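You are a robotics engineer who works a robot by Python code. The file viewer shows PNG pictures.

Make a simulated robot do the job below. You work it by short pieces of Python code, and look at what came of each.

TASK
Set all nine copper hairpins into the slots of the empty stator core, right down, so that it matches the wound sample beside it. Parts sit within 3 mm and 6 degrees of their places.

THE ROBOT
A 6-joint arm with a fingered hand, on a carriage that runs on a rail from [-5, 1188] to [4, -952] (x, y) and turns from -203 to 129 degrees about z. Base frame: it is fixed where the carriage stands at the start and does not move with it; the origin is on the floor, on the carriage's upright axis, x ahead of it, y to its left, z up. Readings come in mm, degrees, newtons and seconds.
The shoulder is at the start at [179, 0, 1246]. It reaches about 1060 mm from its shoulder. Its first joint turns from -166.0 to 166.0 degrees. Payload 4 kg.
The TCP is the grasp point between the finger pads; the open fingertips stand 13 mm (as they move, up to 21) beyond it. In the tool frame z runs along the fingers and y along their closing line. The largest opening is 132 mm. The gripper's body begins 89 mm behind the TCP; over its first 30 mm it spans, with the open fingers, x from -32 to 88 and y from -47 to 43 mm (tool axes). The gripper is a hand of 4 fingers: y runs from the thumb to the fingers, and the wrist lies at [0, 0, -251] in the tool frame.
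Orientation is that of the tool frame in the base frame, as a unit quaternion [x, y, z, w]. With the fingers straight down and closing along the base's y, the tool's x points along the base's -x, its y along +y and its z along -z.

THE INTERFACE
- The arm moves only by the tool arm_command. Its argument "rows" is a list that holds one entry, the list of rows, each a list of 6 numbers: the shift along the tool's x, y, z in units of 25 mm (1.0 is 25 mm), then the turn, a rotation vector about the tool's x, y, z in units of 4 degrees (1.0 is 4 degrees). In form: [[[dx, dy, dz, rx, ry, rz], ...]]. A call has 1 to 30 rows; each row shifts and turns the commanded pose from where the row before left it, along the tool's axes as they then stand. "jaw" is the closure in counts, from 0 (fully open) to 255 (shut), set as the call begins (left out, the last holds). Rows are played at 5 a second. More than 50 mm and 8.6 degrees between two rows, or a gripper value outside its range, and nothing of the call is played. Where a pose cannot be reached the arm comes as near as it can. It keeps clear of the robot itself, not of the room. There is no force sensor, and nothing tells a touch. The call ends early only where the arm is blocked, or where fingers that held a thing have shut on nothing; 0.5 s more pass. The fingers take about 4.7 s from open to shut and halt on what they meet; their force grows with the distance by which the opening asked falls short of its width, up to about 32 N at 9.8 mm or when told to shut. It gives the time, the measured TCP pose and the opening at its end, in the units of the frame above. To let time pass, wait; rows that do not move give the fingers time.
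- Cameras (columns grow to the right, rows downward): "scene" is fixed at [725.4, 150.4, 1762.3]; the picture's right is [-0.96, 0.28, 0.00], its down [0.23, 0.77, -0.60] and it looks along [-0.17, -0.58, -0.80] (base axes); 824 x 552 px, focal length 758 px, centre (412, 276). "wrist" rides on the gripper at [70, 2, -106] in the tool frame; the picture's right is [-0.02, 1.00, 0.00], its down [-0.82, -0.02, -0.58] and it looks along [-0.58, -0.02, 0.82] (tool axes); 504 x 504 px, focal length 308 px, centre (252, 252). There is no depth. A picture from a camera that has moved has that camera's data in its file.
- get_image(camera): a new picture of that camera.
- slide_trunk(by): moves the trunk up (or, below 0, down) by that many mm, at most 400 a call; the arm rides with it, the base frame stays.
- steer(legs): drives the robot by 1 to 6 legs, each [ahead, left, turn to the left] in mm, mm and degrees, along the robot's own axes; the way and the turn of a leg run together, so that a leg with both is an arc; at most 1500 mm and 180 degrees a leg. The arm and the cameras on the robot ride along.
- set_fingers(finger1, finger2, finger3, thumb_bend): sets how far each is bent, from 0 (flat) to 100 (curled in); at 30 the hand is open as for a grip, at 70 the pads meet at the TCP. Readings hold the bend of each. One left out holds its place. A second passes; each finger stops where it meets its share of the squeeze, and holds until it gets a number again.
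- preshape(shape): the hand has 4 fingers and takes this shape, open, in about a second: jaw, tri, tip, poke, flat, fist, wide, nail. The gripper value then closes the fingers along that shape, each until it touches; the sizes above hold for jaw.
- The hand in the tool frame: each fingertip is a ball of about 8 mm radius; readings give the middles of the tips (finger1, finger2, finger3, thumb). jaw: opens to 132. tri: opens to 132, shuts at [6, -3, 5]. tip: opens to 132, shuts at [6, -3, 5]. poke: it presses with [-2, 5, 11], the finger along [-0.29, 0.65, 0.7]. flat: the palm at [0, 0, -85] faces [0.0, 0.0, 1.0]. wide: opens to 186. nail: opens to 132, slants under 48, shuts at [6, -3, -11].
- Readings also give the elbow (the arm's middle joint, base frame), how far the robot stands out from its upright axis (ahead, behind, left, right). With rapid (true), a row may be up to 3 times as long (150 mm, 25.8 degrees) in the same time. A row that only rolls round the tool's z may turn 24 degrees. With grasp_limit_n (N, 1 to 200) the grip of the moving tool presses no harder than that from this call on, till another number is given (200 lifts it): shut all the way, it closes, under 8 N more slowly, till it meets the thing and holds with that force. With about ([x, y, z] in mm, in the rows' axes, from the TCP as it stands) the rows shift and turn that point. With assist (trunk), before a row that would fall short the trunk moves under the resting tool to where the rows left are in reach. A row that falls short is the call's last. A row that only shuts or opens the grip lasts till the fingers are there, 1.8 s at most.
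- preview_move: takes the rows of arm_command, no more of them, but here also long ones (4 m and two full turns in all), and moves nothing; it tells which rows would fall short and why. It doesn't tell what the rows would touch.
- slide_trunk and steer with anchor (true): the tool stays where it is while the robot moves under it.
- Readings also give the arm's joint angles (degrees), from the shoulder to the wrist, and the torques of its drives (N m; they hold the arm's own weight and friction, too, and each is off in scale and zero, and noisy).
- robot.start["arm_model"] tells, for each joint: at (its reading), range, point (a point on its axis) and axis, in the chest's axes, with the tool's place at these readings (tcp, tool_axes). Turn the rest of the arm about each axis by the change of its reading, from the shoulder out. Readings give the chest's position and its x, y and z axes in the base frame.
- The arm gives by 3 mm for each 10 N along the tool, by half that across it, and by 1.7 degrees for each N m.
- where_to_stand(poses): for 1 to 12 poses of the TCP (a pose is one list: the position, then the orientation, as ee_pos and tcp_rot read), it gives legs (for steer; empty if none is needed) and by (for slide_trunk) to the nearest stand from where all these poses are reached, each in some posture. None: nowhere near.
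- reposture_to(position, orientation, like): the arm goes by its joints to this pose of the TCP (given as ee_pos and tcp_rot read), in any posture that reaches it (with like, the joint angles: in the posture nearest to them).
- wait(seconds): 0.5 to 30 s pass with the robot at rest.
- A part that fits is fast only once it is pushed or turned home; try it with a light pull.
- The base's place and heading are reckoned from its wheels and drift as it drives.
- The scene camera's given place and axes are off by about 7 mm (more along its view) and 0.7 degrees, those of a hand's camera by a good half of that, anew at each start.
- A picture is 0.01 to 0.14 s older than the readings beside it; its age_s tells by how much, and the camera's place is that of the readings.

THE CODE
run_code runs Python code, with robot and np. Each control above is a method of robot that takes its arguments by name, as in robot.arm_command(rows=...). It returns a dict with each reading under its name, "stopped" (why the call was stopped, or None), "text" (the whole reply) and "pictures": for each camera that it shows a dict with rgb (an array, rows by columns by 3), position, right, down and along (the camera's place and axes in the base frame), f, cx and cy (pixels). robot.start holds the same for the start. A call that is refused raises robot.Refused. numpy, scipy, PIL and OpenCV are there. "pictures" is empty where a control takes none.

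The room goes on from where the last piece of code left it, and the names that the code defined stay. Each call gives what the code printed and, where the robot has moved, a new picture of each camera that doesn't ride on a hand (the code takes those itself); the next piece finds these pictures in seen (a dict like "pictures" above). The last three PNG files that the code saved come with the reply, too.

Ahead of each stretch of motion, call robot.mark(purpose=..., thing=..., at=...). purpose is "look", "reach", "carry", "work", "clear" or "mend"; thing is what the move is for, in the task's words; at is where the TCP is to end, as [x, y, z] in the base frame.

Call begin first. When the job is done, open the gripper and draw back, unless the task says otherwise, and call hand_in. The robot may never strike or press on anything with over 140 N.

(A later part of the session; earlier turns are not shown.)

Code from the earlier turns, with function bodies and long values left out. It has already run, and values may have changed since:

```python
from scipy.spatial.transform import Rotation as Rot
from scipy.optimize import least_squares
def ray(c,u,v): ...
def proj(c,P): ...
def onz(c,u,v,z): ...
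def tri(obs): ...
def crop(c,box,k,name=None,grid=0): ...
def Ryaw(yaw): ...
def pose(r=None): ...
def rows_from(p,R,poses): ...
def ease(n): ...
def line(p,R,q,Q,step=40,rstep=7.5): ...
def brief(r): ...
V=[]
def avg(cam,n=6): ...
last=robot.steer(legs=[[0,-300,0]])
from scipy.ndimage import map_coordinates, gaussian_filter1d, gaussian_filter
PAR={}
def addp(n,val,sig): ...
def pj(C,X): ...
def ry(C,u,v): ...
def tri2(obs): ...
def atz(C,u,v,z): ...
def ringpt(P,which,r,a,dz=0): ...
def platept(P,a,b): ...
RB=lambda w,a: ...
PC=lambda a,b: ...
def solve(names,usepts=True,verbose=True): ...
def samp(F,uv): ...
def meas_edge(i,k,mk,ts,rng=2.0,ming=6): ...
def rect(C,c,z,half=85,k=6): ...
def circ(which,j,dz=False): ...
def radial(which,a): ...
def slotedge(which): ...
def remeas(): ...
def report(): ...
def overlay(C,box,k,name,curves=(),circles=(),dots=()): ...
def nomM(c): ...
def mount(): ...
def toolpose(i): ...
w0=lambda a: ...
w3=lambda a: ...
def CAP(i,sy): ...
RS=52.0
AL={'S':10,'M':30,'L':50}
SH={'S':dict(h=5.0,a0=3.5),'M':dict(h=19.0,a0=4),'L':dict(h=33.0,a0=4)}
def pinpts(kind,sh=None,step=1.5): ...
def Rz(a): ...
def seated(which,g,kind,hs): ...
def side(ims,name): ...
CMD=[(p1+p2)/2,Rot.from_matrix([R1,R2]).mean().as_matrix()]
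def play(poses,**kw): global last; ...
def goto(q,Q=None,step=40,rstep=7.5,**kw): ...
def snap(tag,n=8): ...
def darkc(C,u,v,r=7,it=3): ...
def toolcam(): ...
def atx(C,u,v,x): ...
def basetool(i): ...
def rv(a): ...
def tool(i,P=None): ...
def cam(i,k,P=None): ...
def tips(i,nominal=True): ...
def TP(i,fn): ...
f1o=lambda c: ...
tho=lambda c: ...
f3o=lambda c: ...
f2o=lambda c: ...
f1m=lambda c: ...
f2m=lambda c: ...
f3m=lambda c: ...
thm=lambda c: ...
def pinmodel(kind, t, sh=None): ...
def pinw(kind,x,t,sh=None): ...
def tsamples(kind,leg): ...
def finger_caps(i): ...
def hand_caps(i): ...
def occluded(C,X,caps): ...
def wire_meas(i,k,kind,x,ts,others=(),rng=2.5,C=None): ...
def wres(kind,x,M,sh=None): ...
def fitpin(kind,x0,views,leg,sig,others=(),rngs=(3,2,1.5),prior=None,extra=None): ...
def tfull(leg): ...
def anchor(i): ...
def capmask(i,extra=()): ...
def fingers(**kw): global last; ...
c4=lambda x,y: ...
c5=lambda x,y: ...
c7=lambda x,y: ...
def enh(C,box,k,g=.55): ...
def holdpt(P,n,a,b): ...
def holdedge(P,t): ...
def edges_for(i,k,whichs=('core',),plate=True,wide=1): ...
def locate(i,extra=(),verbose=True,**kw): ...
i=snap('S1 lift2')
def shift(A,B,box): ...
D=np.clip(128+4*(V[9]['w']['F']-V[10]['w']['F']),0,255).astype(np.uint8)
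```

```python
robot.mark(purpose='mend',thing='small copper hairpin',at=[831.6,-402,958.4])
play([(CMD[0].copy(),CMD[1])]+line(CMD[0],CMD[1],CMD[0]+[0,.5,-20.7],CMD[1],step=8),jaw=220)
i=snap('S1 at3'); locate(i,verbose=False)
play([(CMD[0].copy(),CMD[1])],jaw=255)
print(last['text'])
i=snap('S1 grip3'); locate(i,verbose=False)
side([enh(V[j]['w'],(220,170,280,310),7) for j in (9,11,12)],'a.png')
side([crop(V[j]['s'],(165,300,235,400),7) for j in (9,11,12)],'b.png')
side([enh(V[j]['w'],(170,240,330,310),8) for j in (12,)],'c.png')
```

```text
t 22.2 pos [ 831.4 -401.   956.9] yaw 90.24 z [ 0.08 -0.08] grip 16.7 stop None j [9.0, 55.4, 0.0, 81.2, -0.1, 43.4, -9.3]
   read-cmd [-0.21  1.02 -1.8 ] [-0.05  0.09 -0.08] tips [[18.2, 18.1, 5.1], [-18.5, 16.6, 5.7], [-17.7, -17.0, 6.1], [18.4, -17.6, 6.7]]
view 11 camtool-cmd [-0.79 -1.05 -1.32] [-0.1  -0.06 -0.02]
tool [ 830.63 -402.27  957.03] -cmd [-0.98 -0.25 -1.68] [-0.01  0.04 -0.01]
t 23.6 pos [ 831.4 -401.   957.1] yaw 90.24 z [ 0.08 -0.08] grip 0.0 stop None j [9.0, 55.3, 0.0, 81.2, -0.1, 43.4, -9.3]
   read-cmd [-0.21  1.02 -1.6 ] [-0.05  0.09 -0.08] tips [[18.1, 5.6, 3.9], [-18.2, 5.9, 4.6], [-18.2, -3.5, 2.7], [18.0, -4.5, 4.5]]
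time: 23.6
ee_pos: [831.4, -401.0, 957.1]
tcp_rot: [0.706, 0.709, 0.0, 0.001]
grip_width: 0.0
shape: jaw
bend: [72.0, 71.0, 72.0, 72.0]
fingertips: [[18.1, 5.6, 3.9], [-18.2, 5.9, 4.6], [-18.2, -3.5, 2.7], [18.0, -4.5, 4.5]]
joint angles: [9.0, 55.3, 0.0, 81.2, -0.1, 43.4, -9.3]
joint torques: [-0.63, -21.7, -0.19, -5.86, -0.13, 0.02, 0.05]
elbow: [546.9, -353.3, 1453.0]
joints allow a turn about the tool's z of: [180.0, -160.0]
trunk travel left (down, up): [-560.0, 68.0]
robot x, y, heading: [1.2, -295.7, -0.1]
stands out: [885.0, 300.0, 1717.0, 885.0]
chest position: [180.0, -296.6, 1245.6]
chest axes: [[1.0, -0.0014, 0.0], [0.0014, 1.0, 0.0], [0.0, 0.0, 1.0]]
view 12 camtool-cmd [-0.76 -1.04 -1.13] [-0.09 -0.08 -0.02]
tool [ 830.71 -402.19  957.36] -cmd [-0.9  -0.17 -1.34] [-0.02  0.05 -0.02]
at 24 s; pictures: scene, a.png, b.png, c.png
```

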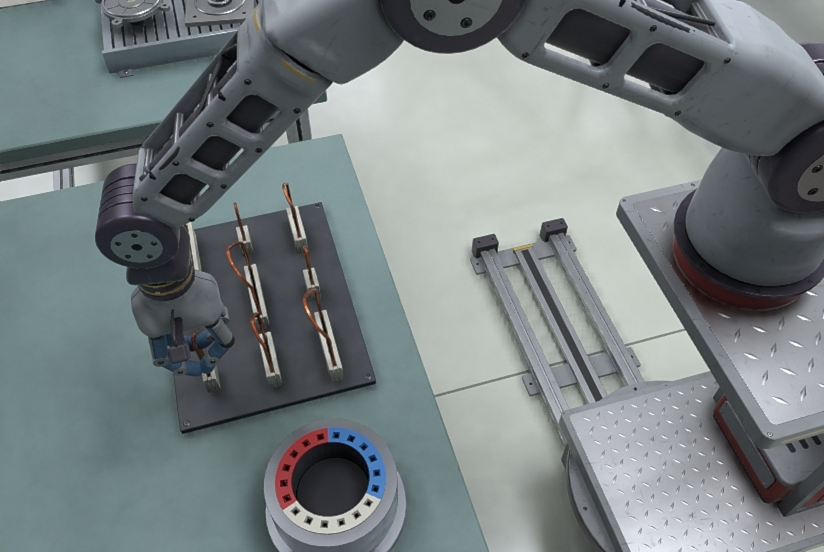

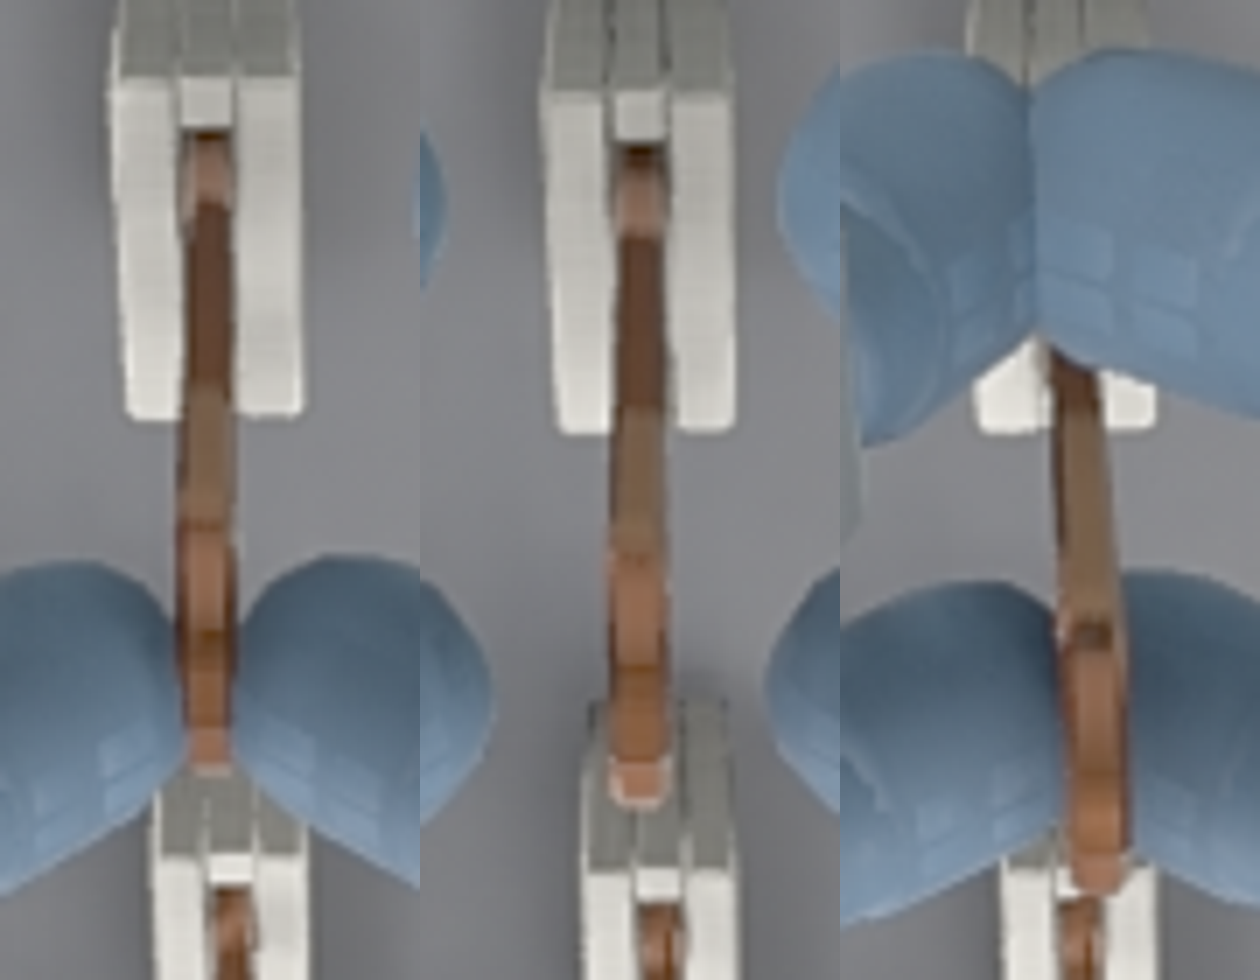

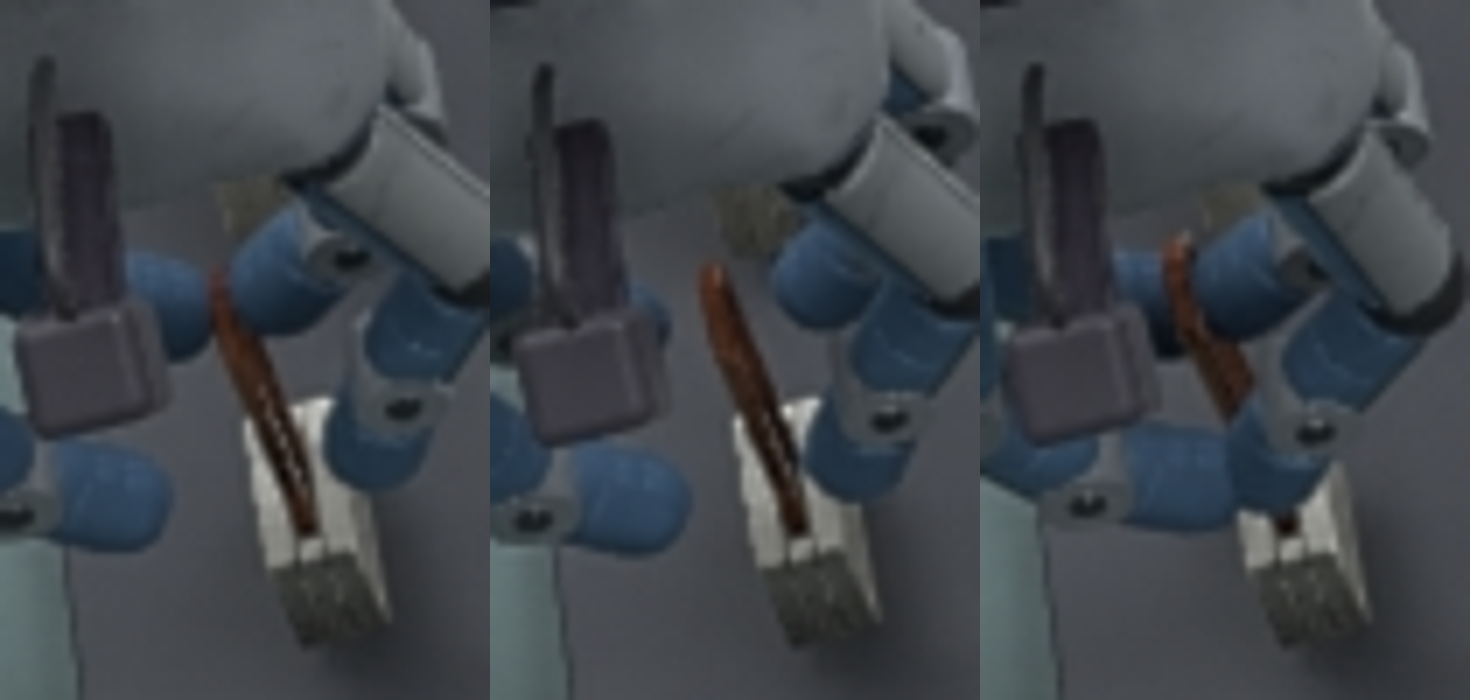

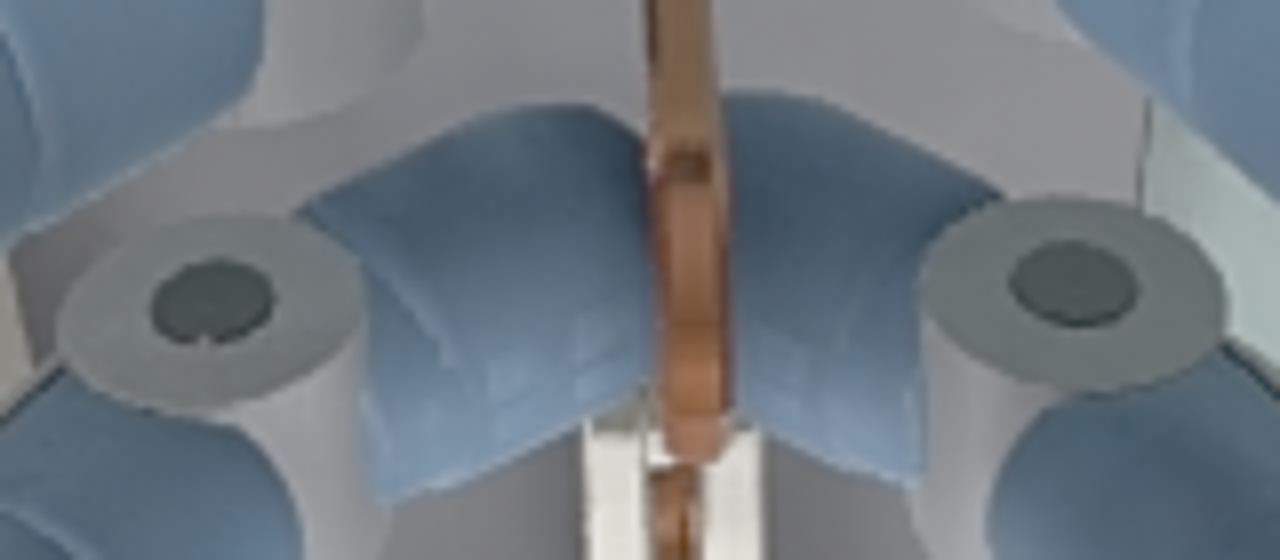

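```python
robot.mark(purpose='carry',thing='small copper hairpin',at=[831,-402,1010])
r=fingers(finger1=62,thumb_bend=62)
i=snap('S1 A open'); locate(i,verbose=False)
side([enh(V[j]['w'],(220,170,280,310),7) for j in (11,12,13)],'a.png')
```

```text
t 24.6 pos [ 831.4 -401.   957.2] yaw 90.24 z [0.16 0.  ] grip 27.1 stop None j [9.0, 55.3, 0.0, 81.2, -0.1, 43.4, -9.3]
   bend [62.0, 71.0, 72.0, 62.0] tips [[17.7, 21.0, 5.1], [-17.9, 5.8, 5.0], [-18.4, -4.1, 3.4], [18.4, -20.4, 5.2]]
view 13 camtool-cmd [-0.76 -1.05 -1.12] [-0.1  -0.08 -0.02]
tool [ 830.69 -402.23  957.54] -cmd [-0.93 -0.21 -1.16] [ 0.01  0.01 -0.03]
at 25 s; pictures: scene, a.png
```

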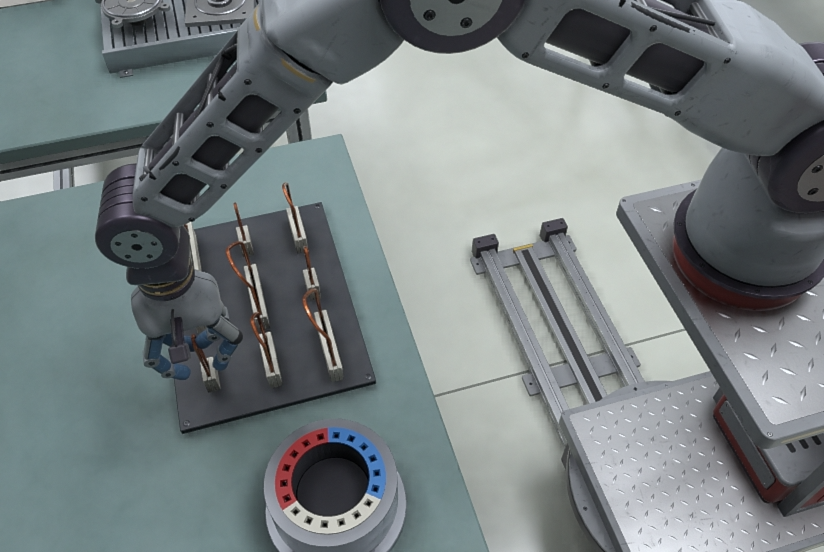

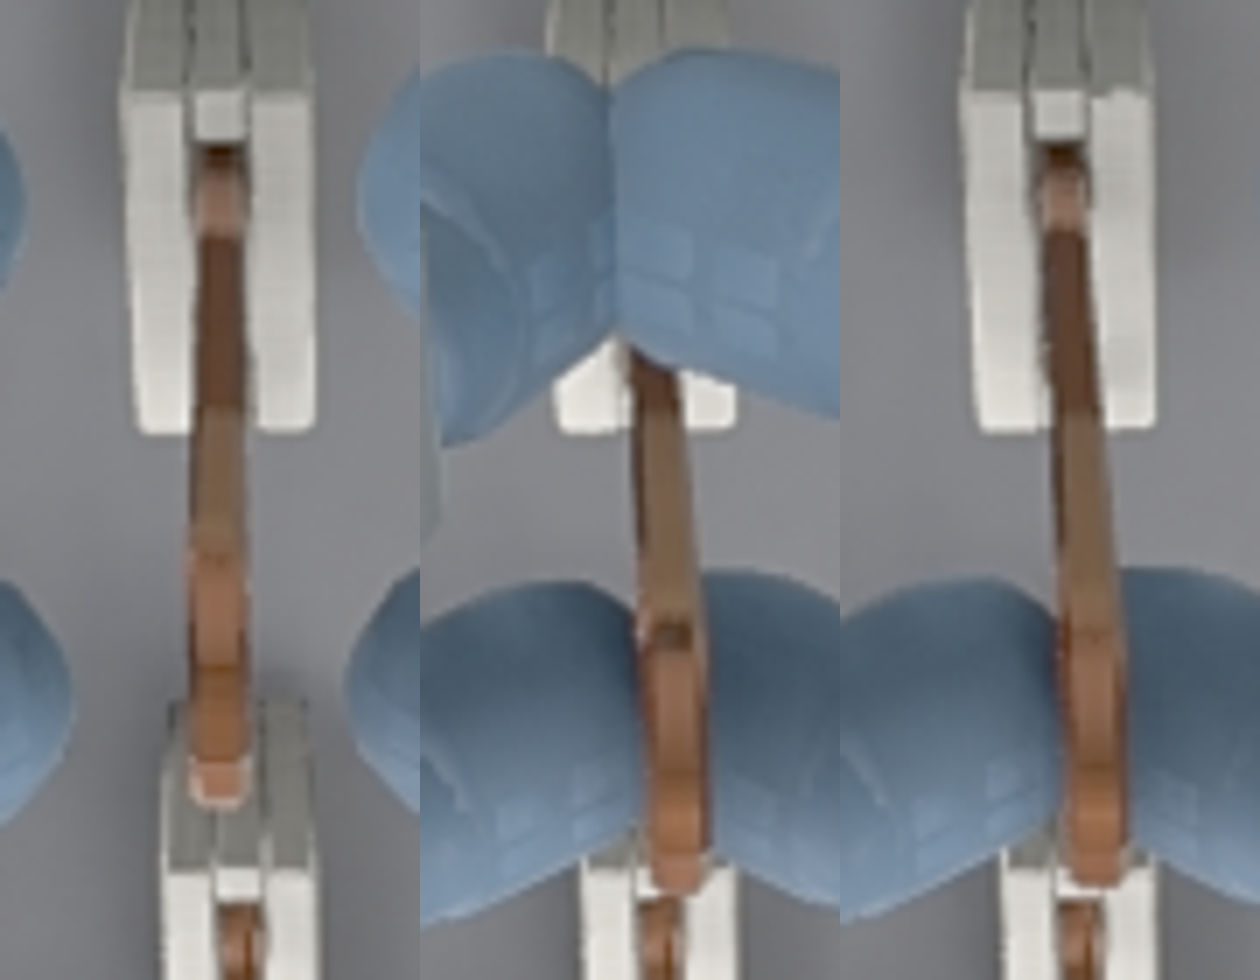

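```python
def prof(n,ramp=3):
    k=np.arange(n)+.5; wts=np.minimum(1,np.minimum(k,n-k)/ramp); wts=np.sin(wts*np.pi/2)**1.5
    return np.cumsum(wts)/wts.sum()
def blend(p,R,parts):
    # parts: (first row, number of rows, shift, rotation vector (deg, base axes), ramp)
    N=max(a+n for a,n,*_ in parts); out=[]
    for k in range(N):
        q=p.copy(); Q=R
        for a,n,d,w_,rp in parts:
            u=0 if k<a else (1 if k>=a+n else prof(n,rp)[k-a]); q=q+u*np.array(d,float); Q=rv(u*np.array(w_,float))@Q
        out.append((q,Q))
    return out
def check(ps):
    rows=np.array(rows_from(CMD[0],CMD[1],ps)); print(len(rows),'rows; max',np.linalg.norm(rows[:,:3],axis=1).max()*25,np.linalg.norm(rows[:,3:],axis=1).max()*4)
    t=robot.preview_move(rows=[rows.tolist()])['text']; print(t.split('\n')[0]); assert 'every row' in t
def slots(g,kind):
    al=AL[kind]; return ringpt(PAR,'core',PAR['rad'][4],[60+120*g-al,60+120*g+al])
def theta(g): return (PAR['core'][3]+60+120*g+180)%360-180
anchor(13)
Q=Ryaw(90+theta(0)); tgt=slots(0,'S').mean(0)+[0,0,14]-Q@np.array([-18,1.5,89.7]); d=tgt-CMD[0]
w_=np.degrees(Rot.from_matrix(Q@CMD[1].T).as_rotvec())
ps=blend(CMD[0],CMD[1],[(0,9,[0,0,d[2]],[0,0,0],4),(4,12,[d[0],d[1],0],w_,5)])
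check(ps)
robot.mark(purpose='carry',thing='small copper hairpin',at=tgt.round(1).tolist())
play(ps)
def multi(n=6):
    cs=[robot.get_image(camera='wrist') for _ in range(n)]
    side([enh(dict(F=c['pictures']['wrist']['rgb'].astype(np.float32)),(232,140,272,310),5) for c in cs],'c.png')
multi()
i=snap('S1 hover'); locate(i)
crop(V[i]['w'],(0,0,504,504),2,'a.png'); crop(V[i]['s'],(220,340,420,540),5,'b.png')
```

```text
16 rows; max 24.958023936461355 5.269418643307066
every row is in reach
t 28.1 pos [ 759.9 -225.7 1045.1] yaw 50.82 z [-0.26  0.01] grip 27.2 stop None j [-7.0, 39.8, 0.0, 97.5, 0.2, 42.9, 46.0]
   read-cmd [-0.98  0.97  0.89] [0.01 0.26 0.42] tips [[17.7, 21.0, 5.1], [-18.3, 5.1, 4.2], [-18.3, -3.5, 3.4], [18.4, -20.4, 5.2]]
view 14 camtool-cmd [-0.75 -0.4   1.45] [0.05 0.1  0.42]
cost 45.358119467701 347
n14 [0.94, -0.482, -0.424, -0.007, 0.05, -0.022] +- [0.132, 0.114, 0.148, 0.05, 0.057, 0.034]
14 w corein 91 -0.02 0.13 | 14 w coregrey 67 0.29 0.42 | 14 w slots 104 -0.03 0.41 | 14 w corerad 6 0.14 0.03 | 14 w corerad 6 -0.16 0.19 | 14 w corerad 6 0.01 0.04 | 14 w px-1 22 -0.05 0.05 | 14 w px1 11 -0.03 0.05 | 14 w py1 15 -0.13 0.28 | 14 w hold 13 -0.08 0.20 | 
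tool [ 760.92 -226.66 1044.87] -cmd [0.04 0.   0.66] [0.02 0.24 0.4 ]
at 29 s; pictures: scene, c.png, a.png, b.png
```

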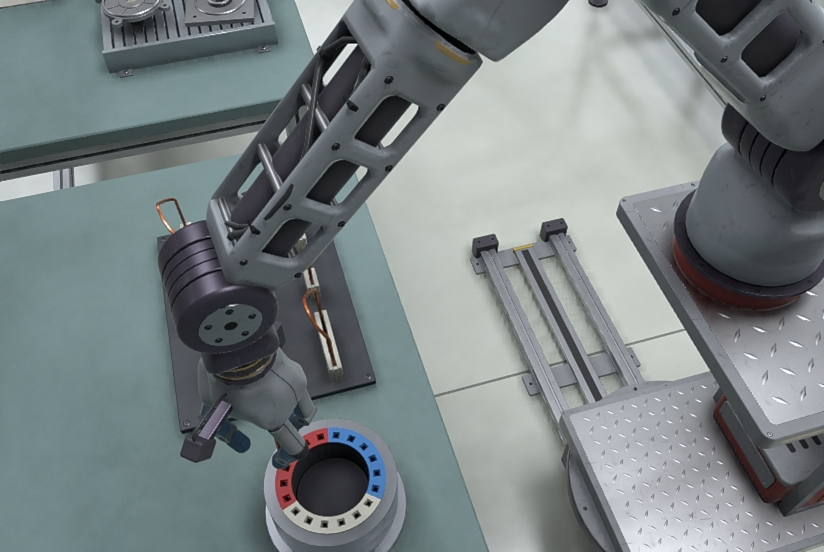

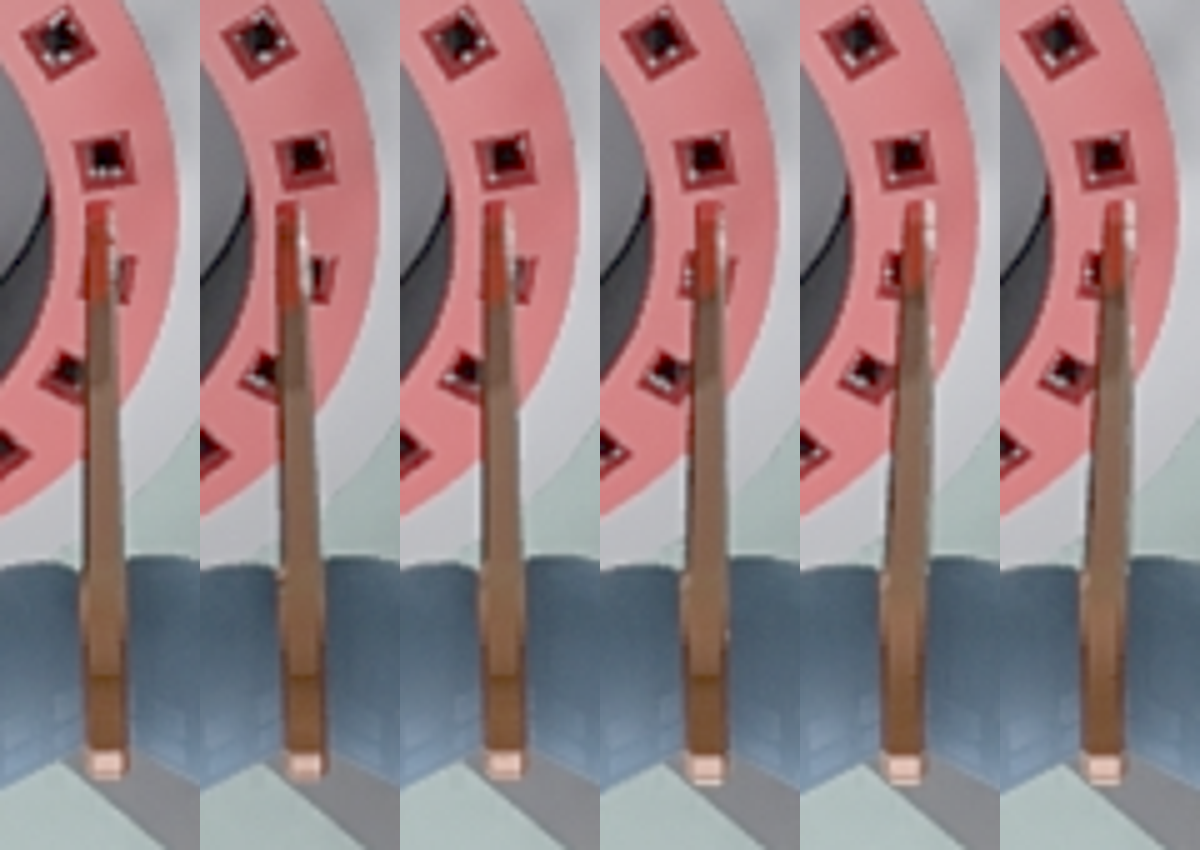

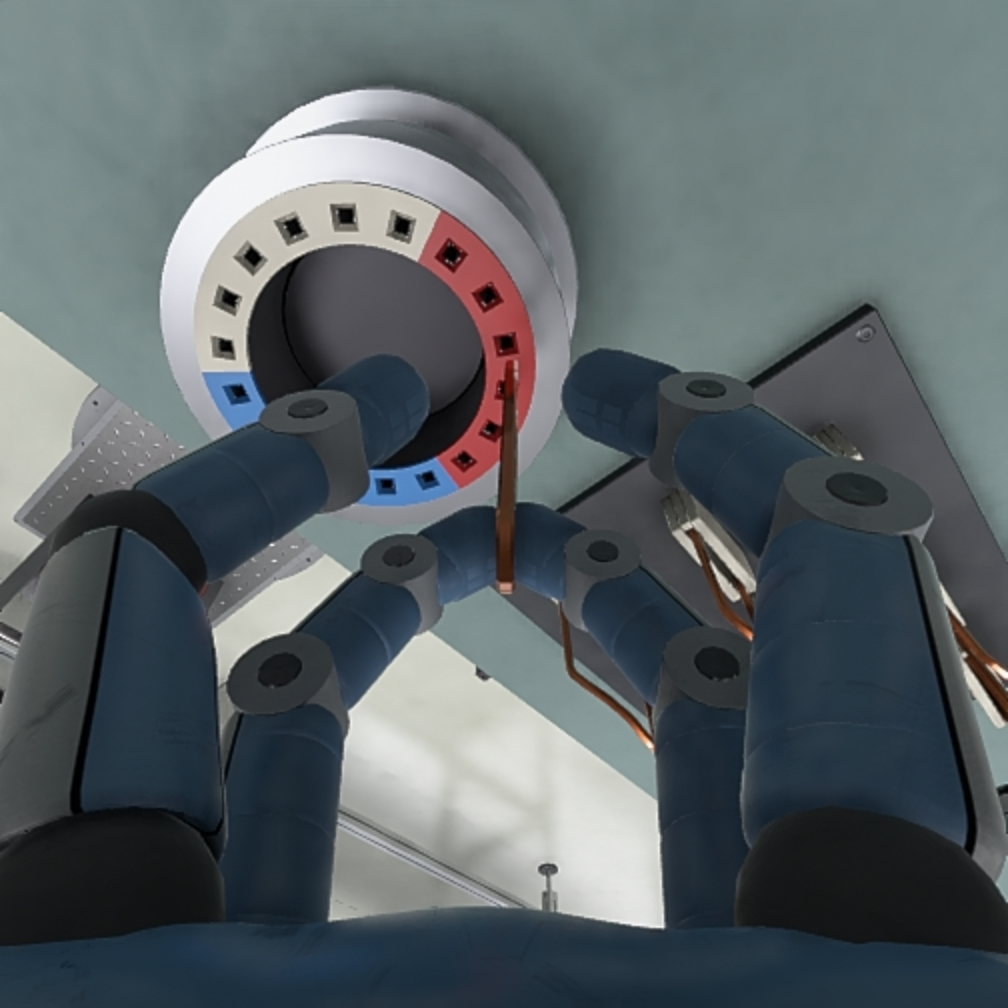

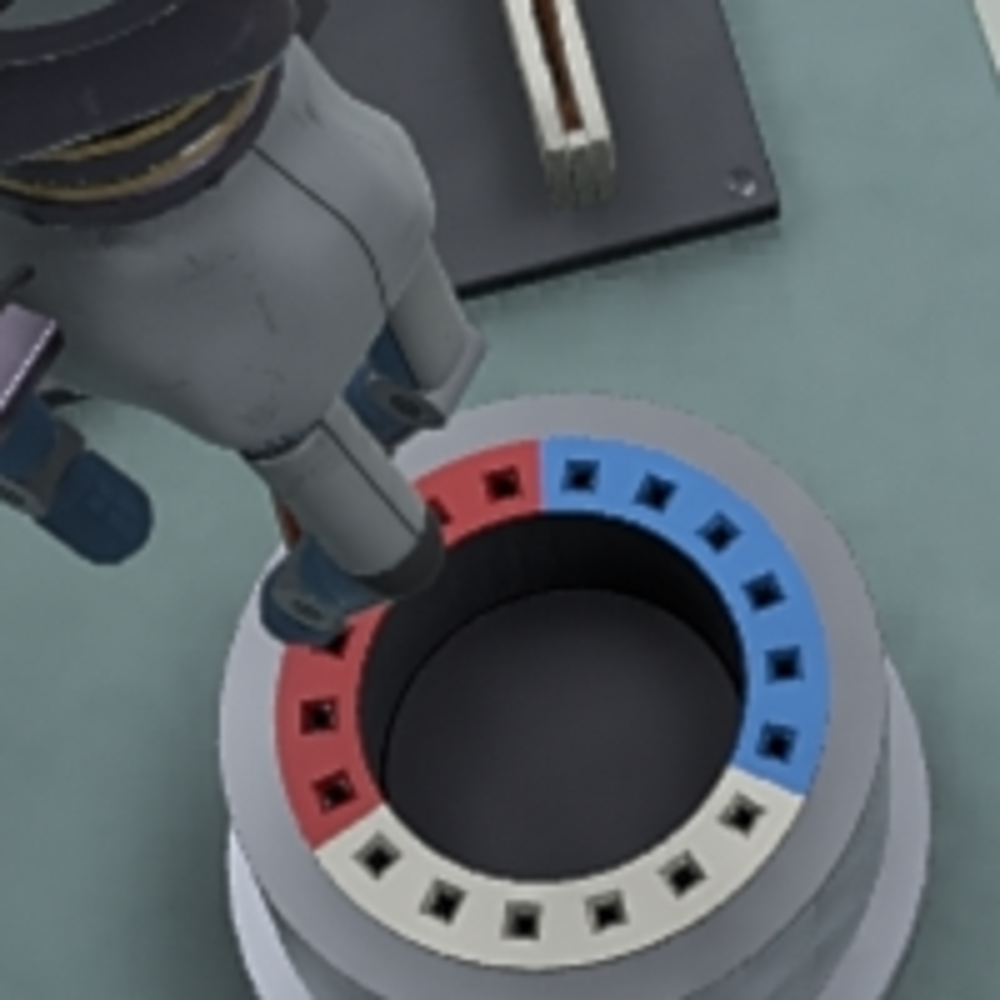

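```python
def series(n=12):
    cs=[robot.get_image(camera='wrist') for _ in range(n)]
    return [c.get('time') for c in cs],[c['pictures']['wrist']['rgb'].astype(np.float32) for c in cs],cs
ts,Fs,cs=series(12); print(ts,cs[0].keys())
side([enh(dict(F=F),(240,160,264,310),5) for F in Fs],'c.png')
print([shift(Fs[0],F,(248,179,258,190)).round(2).tolist() for F in Fs])
C=cam(14,'w'); C['F']=np.mean(Fs,0)
sl=slots(0,'S')
overlay(C,(225,155,280,215),16,'a.png',curves=[np.array([x,x+[0,0,14.7]]) for x in sl],dots=[sl,sl+[0,0,14.7]])
```

```text
[None, None, None, None, None, None, None, None, None, None, None, None] dict_keys(['stopped', 'text', 'taken', 'pictures'])
[[-0.0, 0.0], [0.0, 0.0], [0.0, 0.01], [0.01, 0.0], [-0.0, -0.0], [-0.0, 0.02], [0.01, 0.01], [-0.0, 0.01], [0.0, 0.0], [-0.0, 0.01], [0.0, 0.01], [0.0, 0.01]]
at 29 s; pictures: c.png, a.png
```

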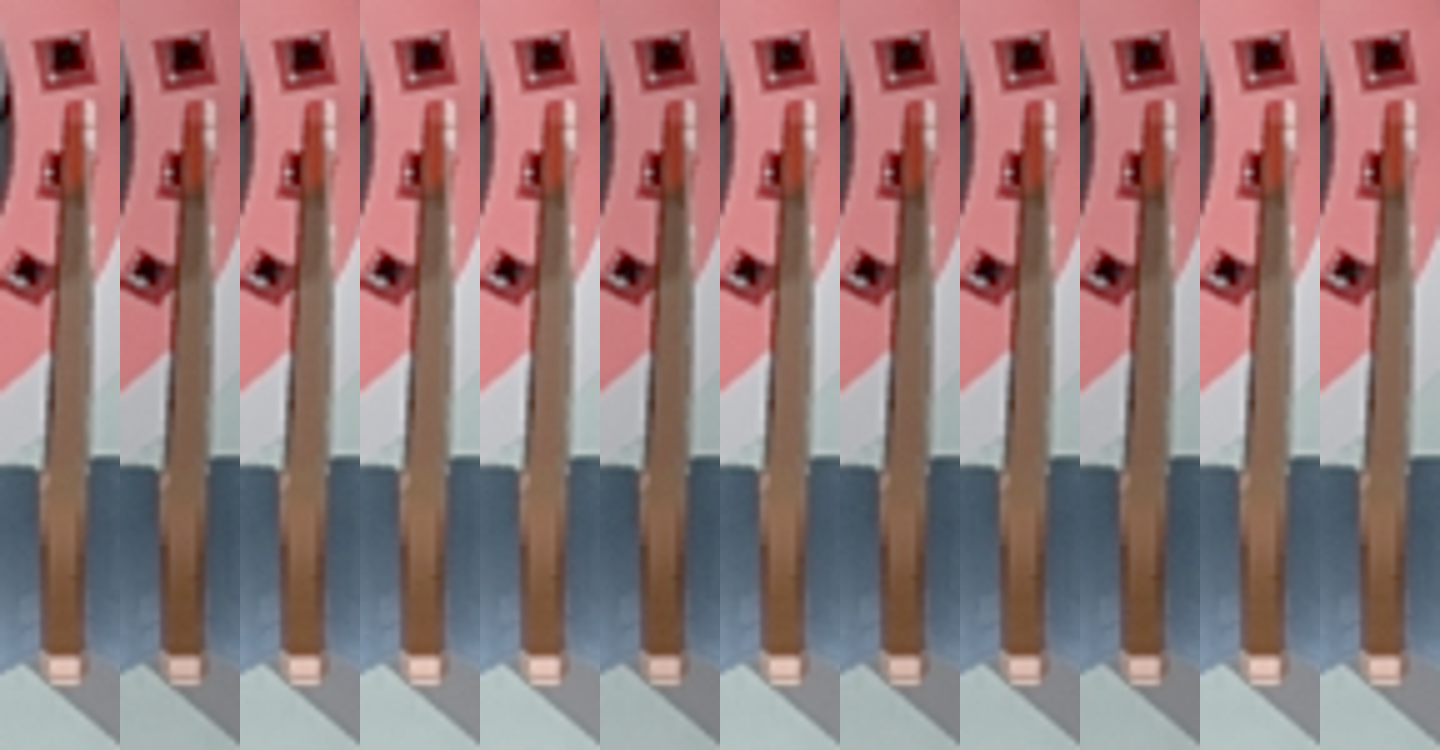

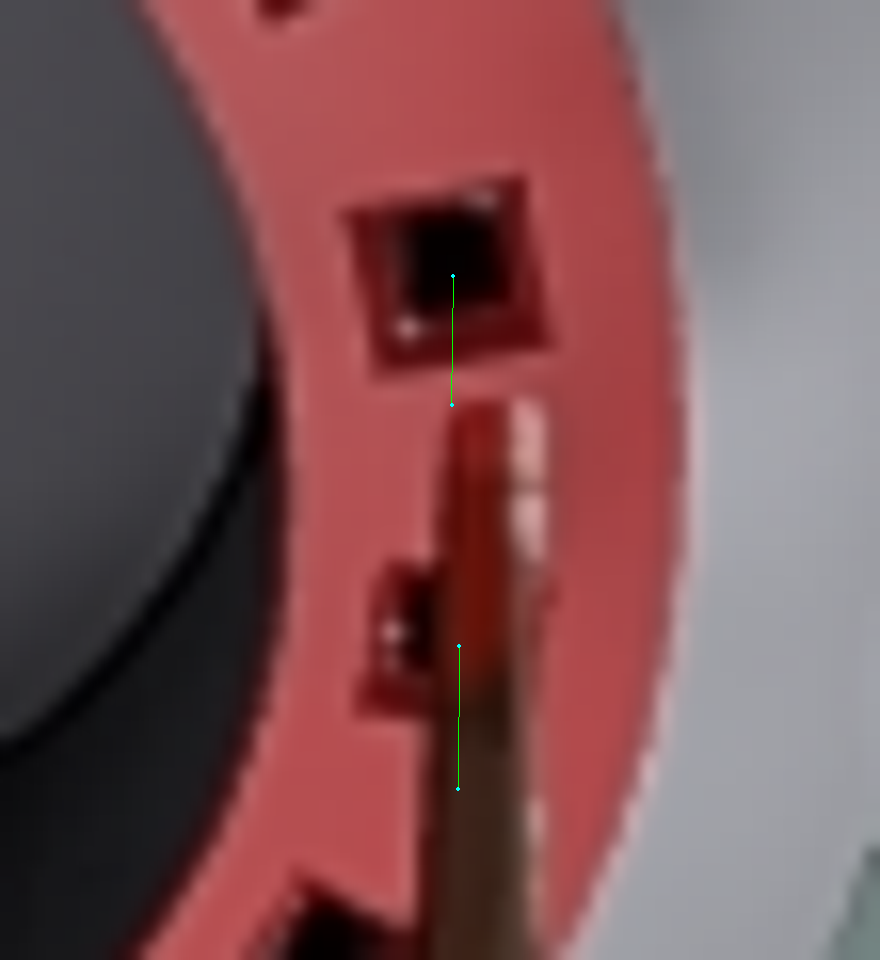

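```python
last=robot.wait(seconds=1.5); brief(last)
ts,Fs,cs=series(12)
side([enh(dict(F=F),(240,160,264,310),5) for F in Fs],'c.png')
C=cam(14,'w'); C['F']=np.mean(Fs[-4:],0)
overlay(C,(225,155,280,215),16,'a.png',curves=[np.array([x,x+[0,0,14.7]]) for x in sl],dots=[sl,sl+[0,0,14.7]])
```

```text
t 30.1 pos [ 759.9 -225.8 1045. ] yaw 50.82 z [-0.31  0.11] grip 27.2 stop None j [-7.0, 39.8, 0.0, 97.5, 0.2, 43.0, 45.9]
at 31 s; pictures: scene, c.png, a.png
```

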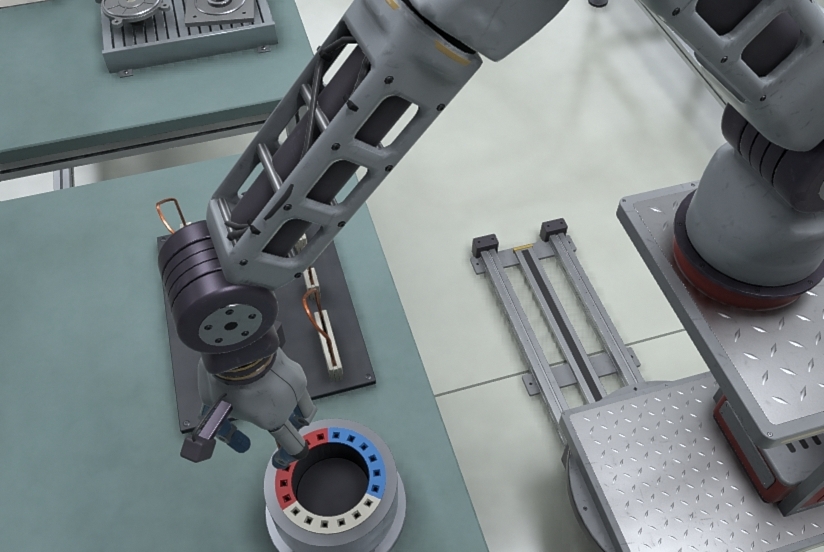

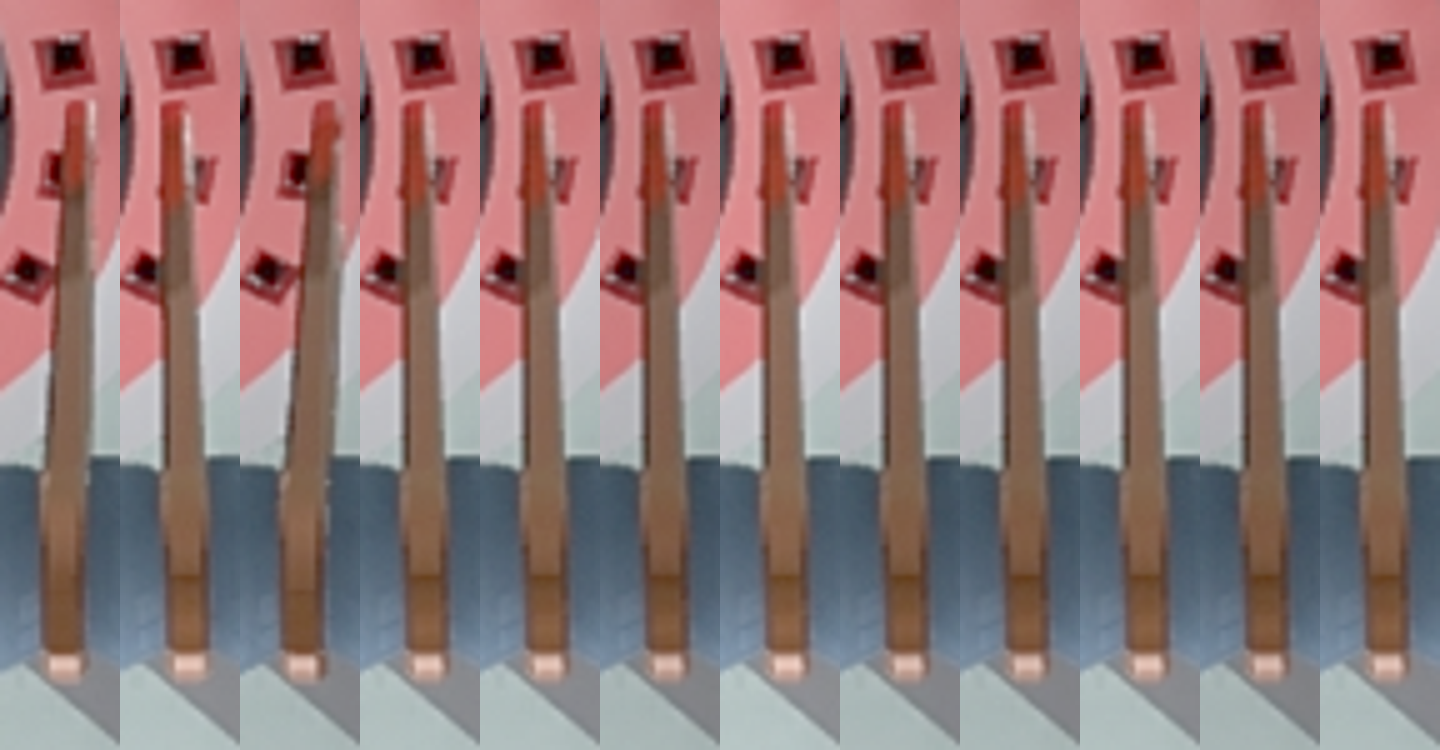

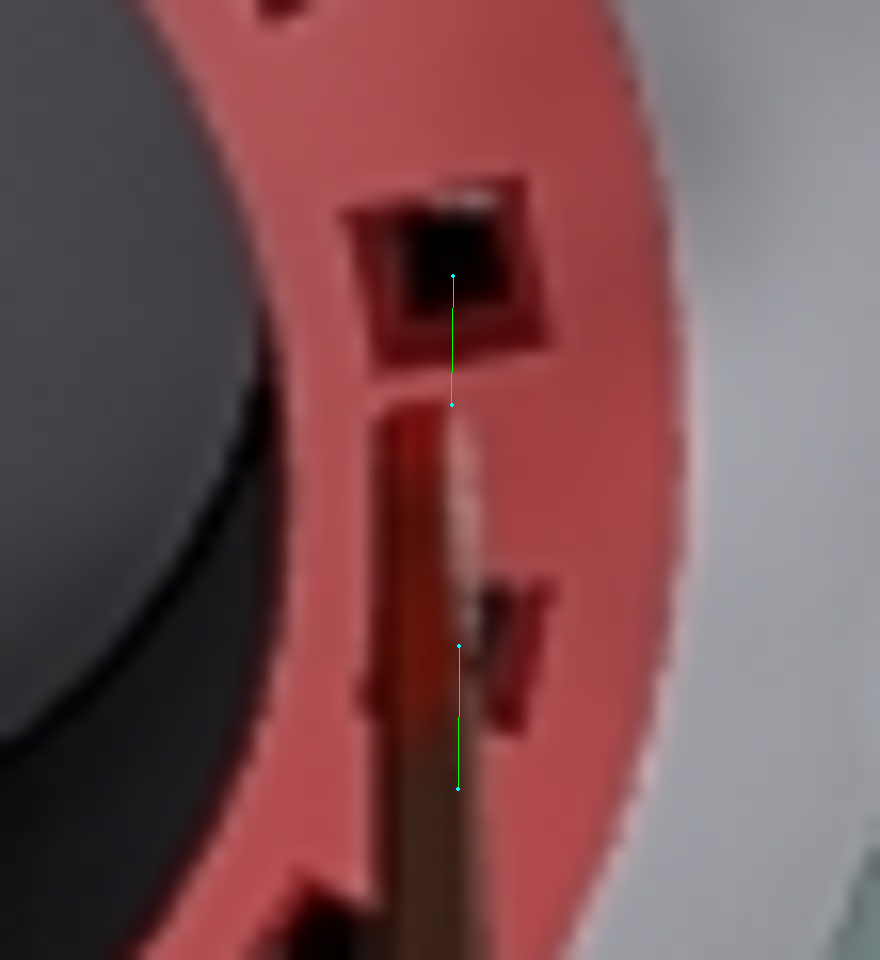

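```python
anchor(14)
def down(steps,lat=(0,0,0),**kw):
    p,R=CMD[0].copy(),CMD[1]; z=np.cumsum(steps); lat=np.array(lat,float)
    return play([(p+lat*min(1,(k+1)/2)-[0,0,z[k]],R) for k in range(len(z))],**kw)
robot.mark(purpose='carry',thing='small copper hairpin',at=(CMD[0]-[0,0,30]).round(1).tolist())
down([4,5,3.5,2.5,2.5,2.5,3,4,3],lat=CMD[1]@[.4,-.3,0])
i=snap('S1 in'); locate(i,verbose=False)
side([enh(V[j]['w'],(215,150,290,340),5) for j in (14,15)],'a.png')
```

```text
t 32.7 pos [ 760.9 -226.7 1013.8] yaw 50.82 z [-0.31  0.11] grip 27.2 stop None j [-7.0, 42.7, 0.0, 97.8, 0.3, 39.8, 45.9]
   read-cmd [-0.04 -0.54 -1.07] [0.09 0.06 0.02] tips [[17.7, 21.0, 5.1], [-18.4, 5.0, 3.8], [-17.7, -3.5, 2.5], [18.4, -20.4, 5.2]]
view 15 camtool-cmd [ 1.12 -0.21  0.31] [-0.01 -0.05  0.04]
tool [ 761.28 -227.05 1013.93] -cmd [ 0.34 -0.89 -0.95] [0.02 0.05 0.03]
at 33 s; pictures: scene, a.png
```

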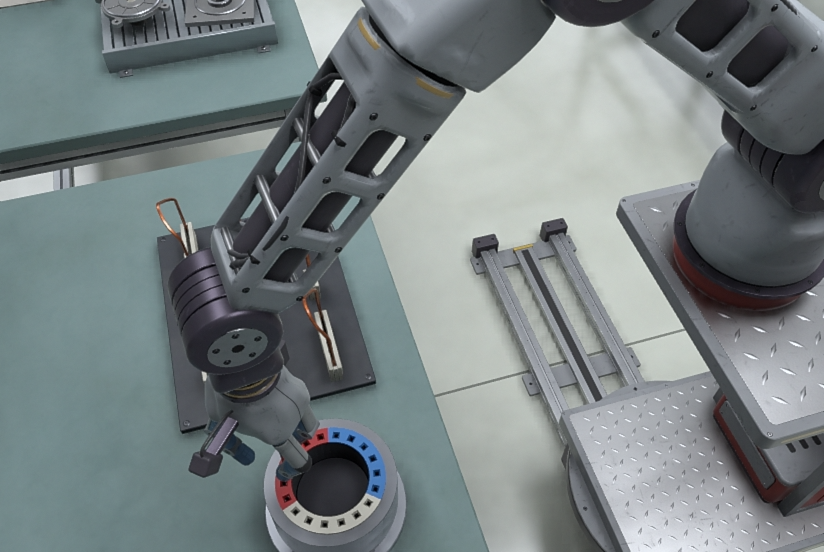

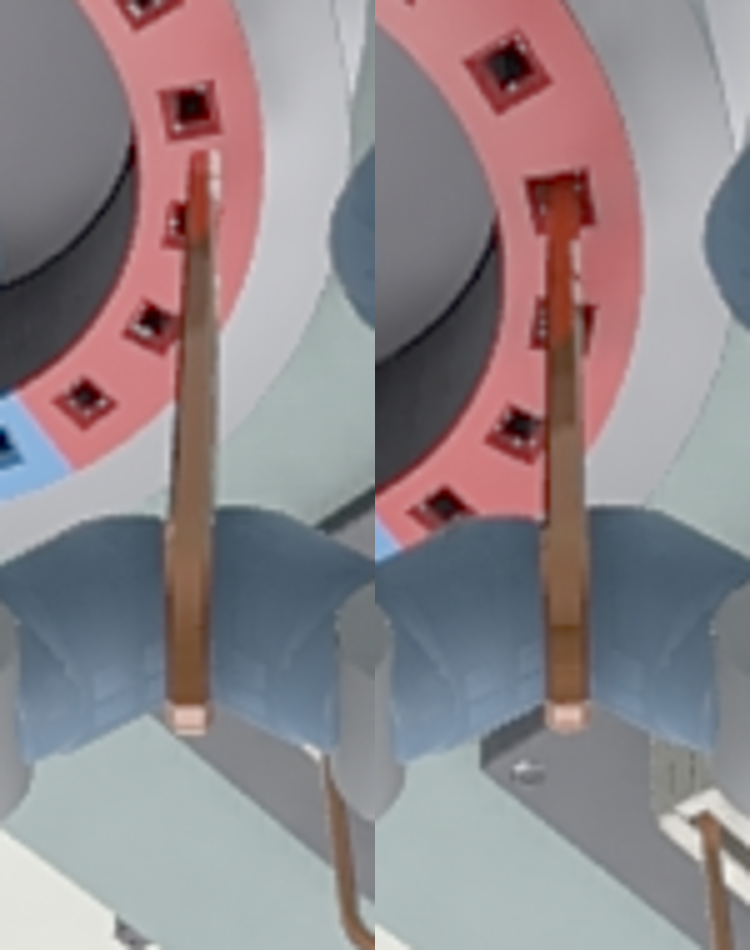

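```python
anchor(15)
tgt=np.array([760.8,-226.3,957.5])
robot.mark(purpose='carry',thing='small copper hairpin',at=tgt.tolist())
goto(tgt,step=11)
robot.mark(purpose='clear',thing='small copper hairpin',at=tgt.tolist())
play([(CMD[0].copy(),CMD[1])],jaw=212)
i=snap('S1 rel'); locate(i,verbose=False)
def pinmodel(kind,t,sh=None):
    sh=sh or SH[kind]; al=AL[kind]; t=np.asarray(t,float); a=np.clip(t,-1,1)*al
    z=-sh['h']*np.clip((np.abs(a)-sh['a0'])/(al-sh['a0']),0,1)-100*np.clip(np.abs(t)-1,0,9)
    return np.stack([RS*(np.cos(np.radians(a))-1)*(kind!='S'),RS*np.sin(np.radians(a)),z],-1)
HS={'S':19,'M':34,'L':49}
def seatx(g,kind,which='core'):
    c=ringpt(PAR,which,RS*(np.cos(np.radians(10)) if kind=='S' else 1),60+120*g)[0]
    return np.r_[c+[0,0,HS[kind]],0,0,theta(g)]
# seated heights in the sample
for g in range(3):
    for kd in 'SML':
        oth=[pinw(k2,seatx(g2,k2,'samp'),tsamples(k2,12)) for g2 in range(3) for k2 in 'SML' if (g2,k2)!=(g,kd)]
        try:
            x,sd,M=fitpin(kd,seatx(g,kd,'samp'),[(1,'w'),(2,'w')],8,np.array([.4,.4,3,.3,.3,.5]),oth,rngs=(2,1.5)); print(g,kd,x[2]-PAR['core'][2],sd[2])
        except Exception as e: print(g,kd,'none')
cur=[pinw('S',seatx(0,'S'),tfull(13))]
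overlay(cam(i,'w'),(170,170,340,320),7,'a.png',curves=cur)
```

```text
t 34.5 pos [ 762.2 -225.4  958.5] yaw 50.82 z [-0.31  0.11] grip 27.2 stop None j [-7.1, 48.4, 0.0, 97.4, 0.3, 34.6, 45.9]
   read-cmd [1.4 0.9 1. ] [ 0.07  0.01 -0.01] tips [[17.7, 21.0, 5.1], [-18.4, 5.0, 3.8], [-18.0, -5.4, 3.6], [18.4, -20.4, 5.2]]
t 35.4 pos [ 762.3 -225.2  958.8] yaw 50.82 z [-0.31  0.11] grip 23.4 stop None j [-7.1, 48.3, 0.0, 97.4, 0.3, 34.5, 45.9]
   read-cmd [1.5 1.1 1.3] [ 0.07  0.01 -0.01] tips [[17.9, 20.1, 4.6], [-17.9, 19.3, 4.9], [-18.0, -19.7, 5.6], [18.8, -19.0, 4.9]]
view 16 camtool-cmd [2.88 0.42 0.34] [-0.   -0.12 -0.02]
tool [ 762.52 -226.19  958.  ] -cmd [1.72 0.11 0.5 ] [ 0.03 -0.02 -0.01]
0 S 17.002171828423684 0.4771251963620659
0 M 31.299737468484636 0.2687271744095311
0 L 46.44977400903281 0.2110545573648852
1 S none
1 M none
1 L 48.55336957203622 1.9092716981399351
2 S 17.098702916230195 0.6087017892017182
2 M 31.47093271016672 0.3598539282002416
2 L 46.45668934575258 0.2974805008364582
at 35 s; pictures: scene, a.png
```

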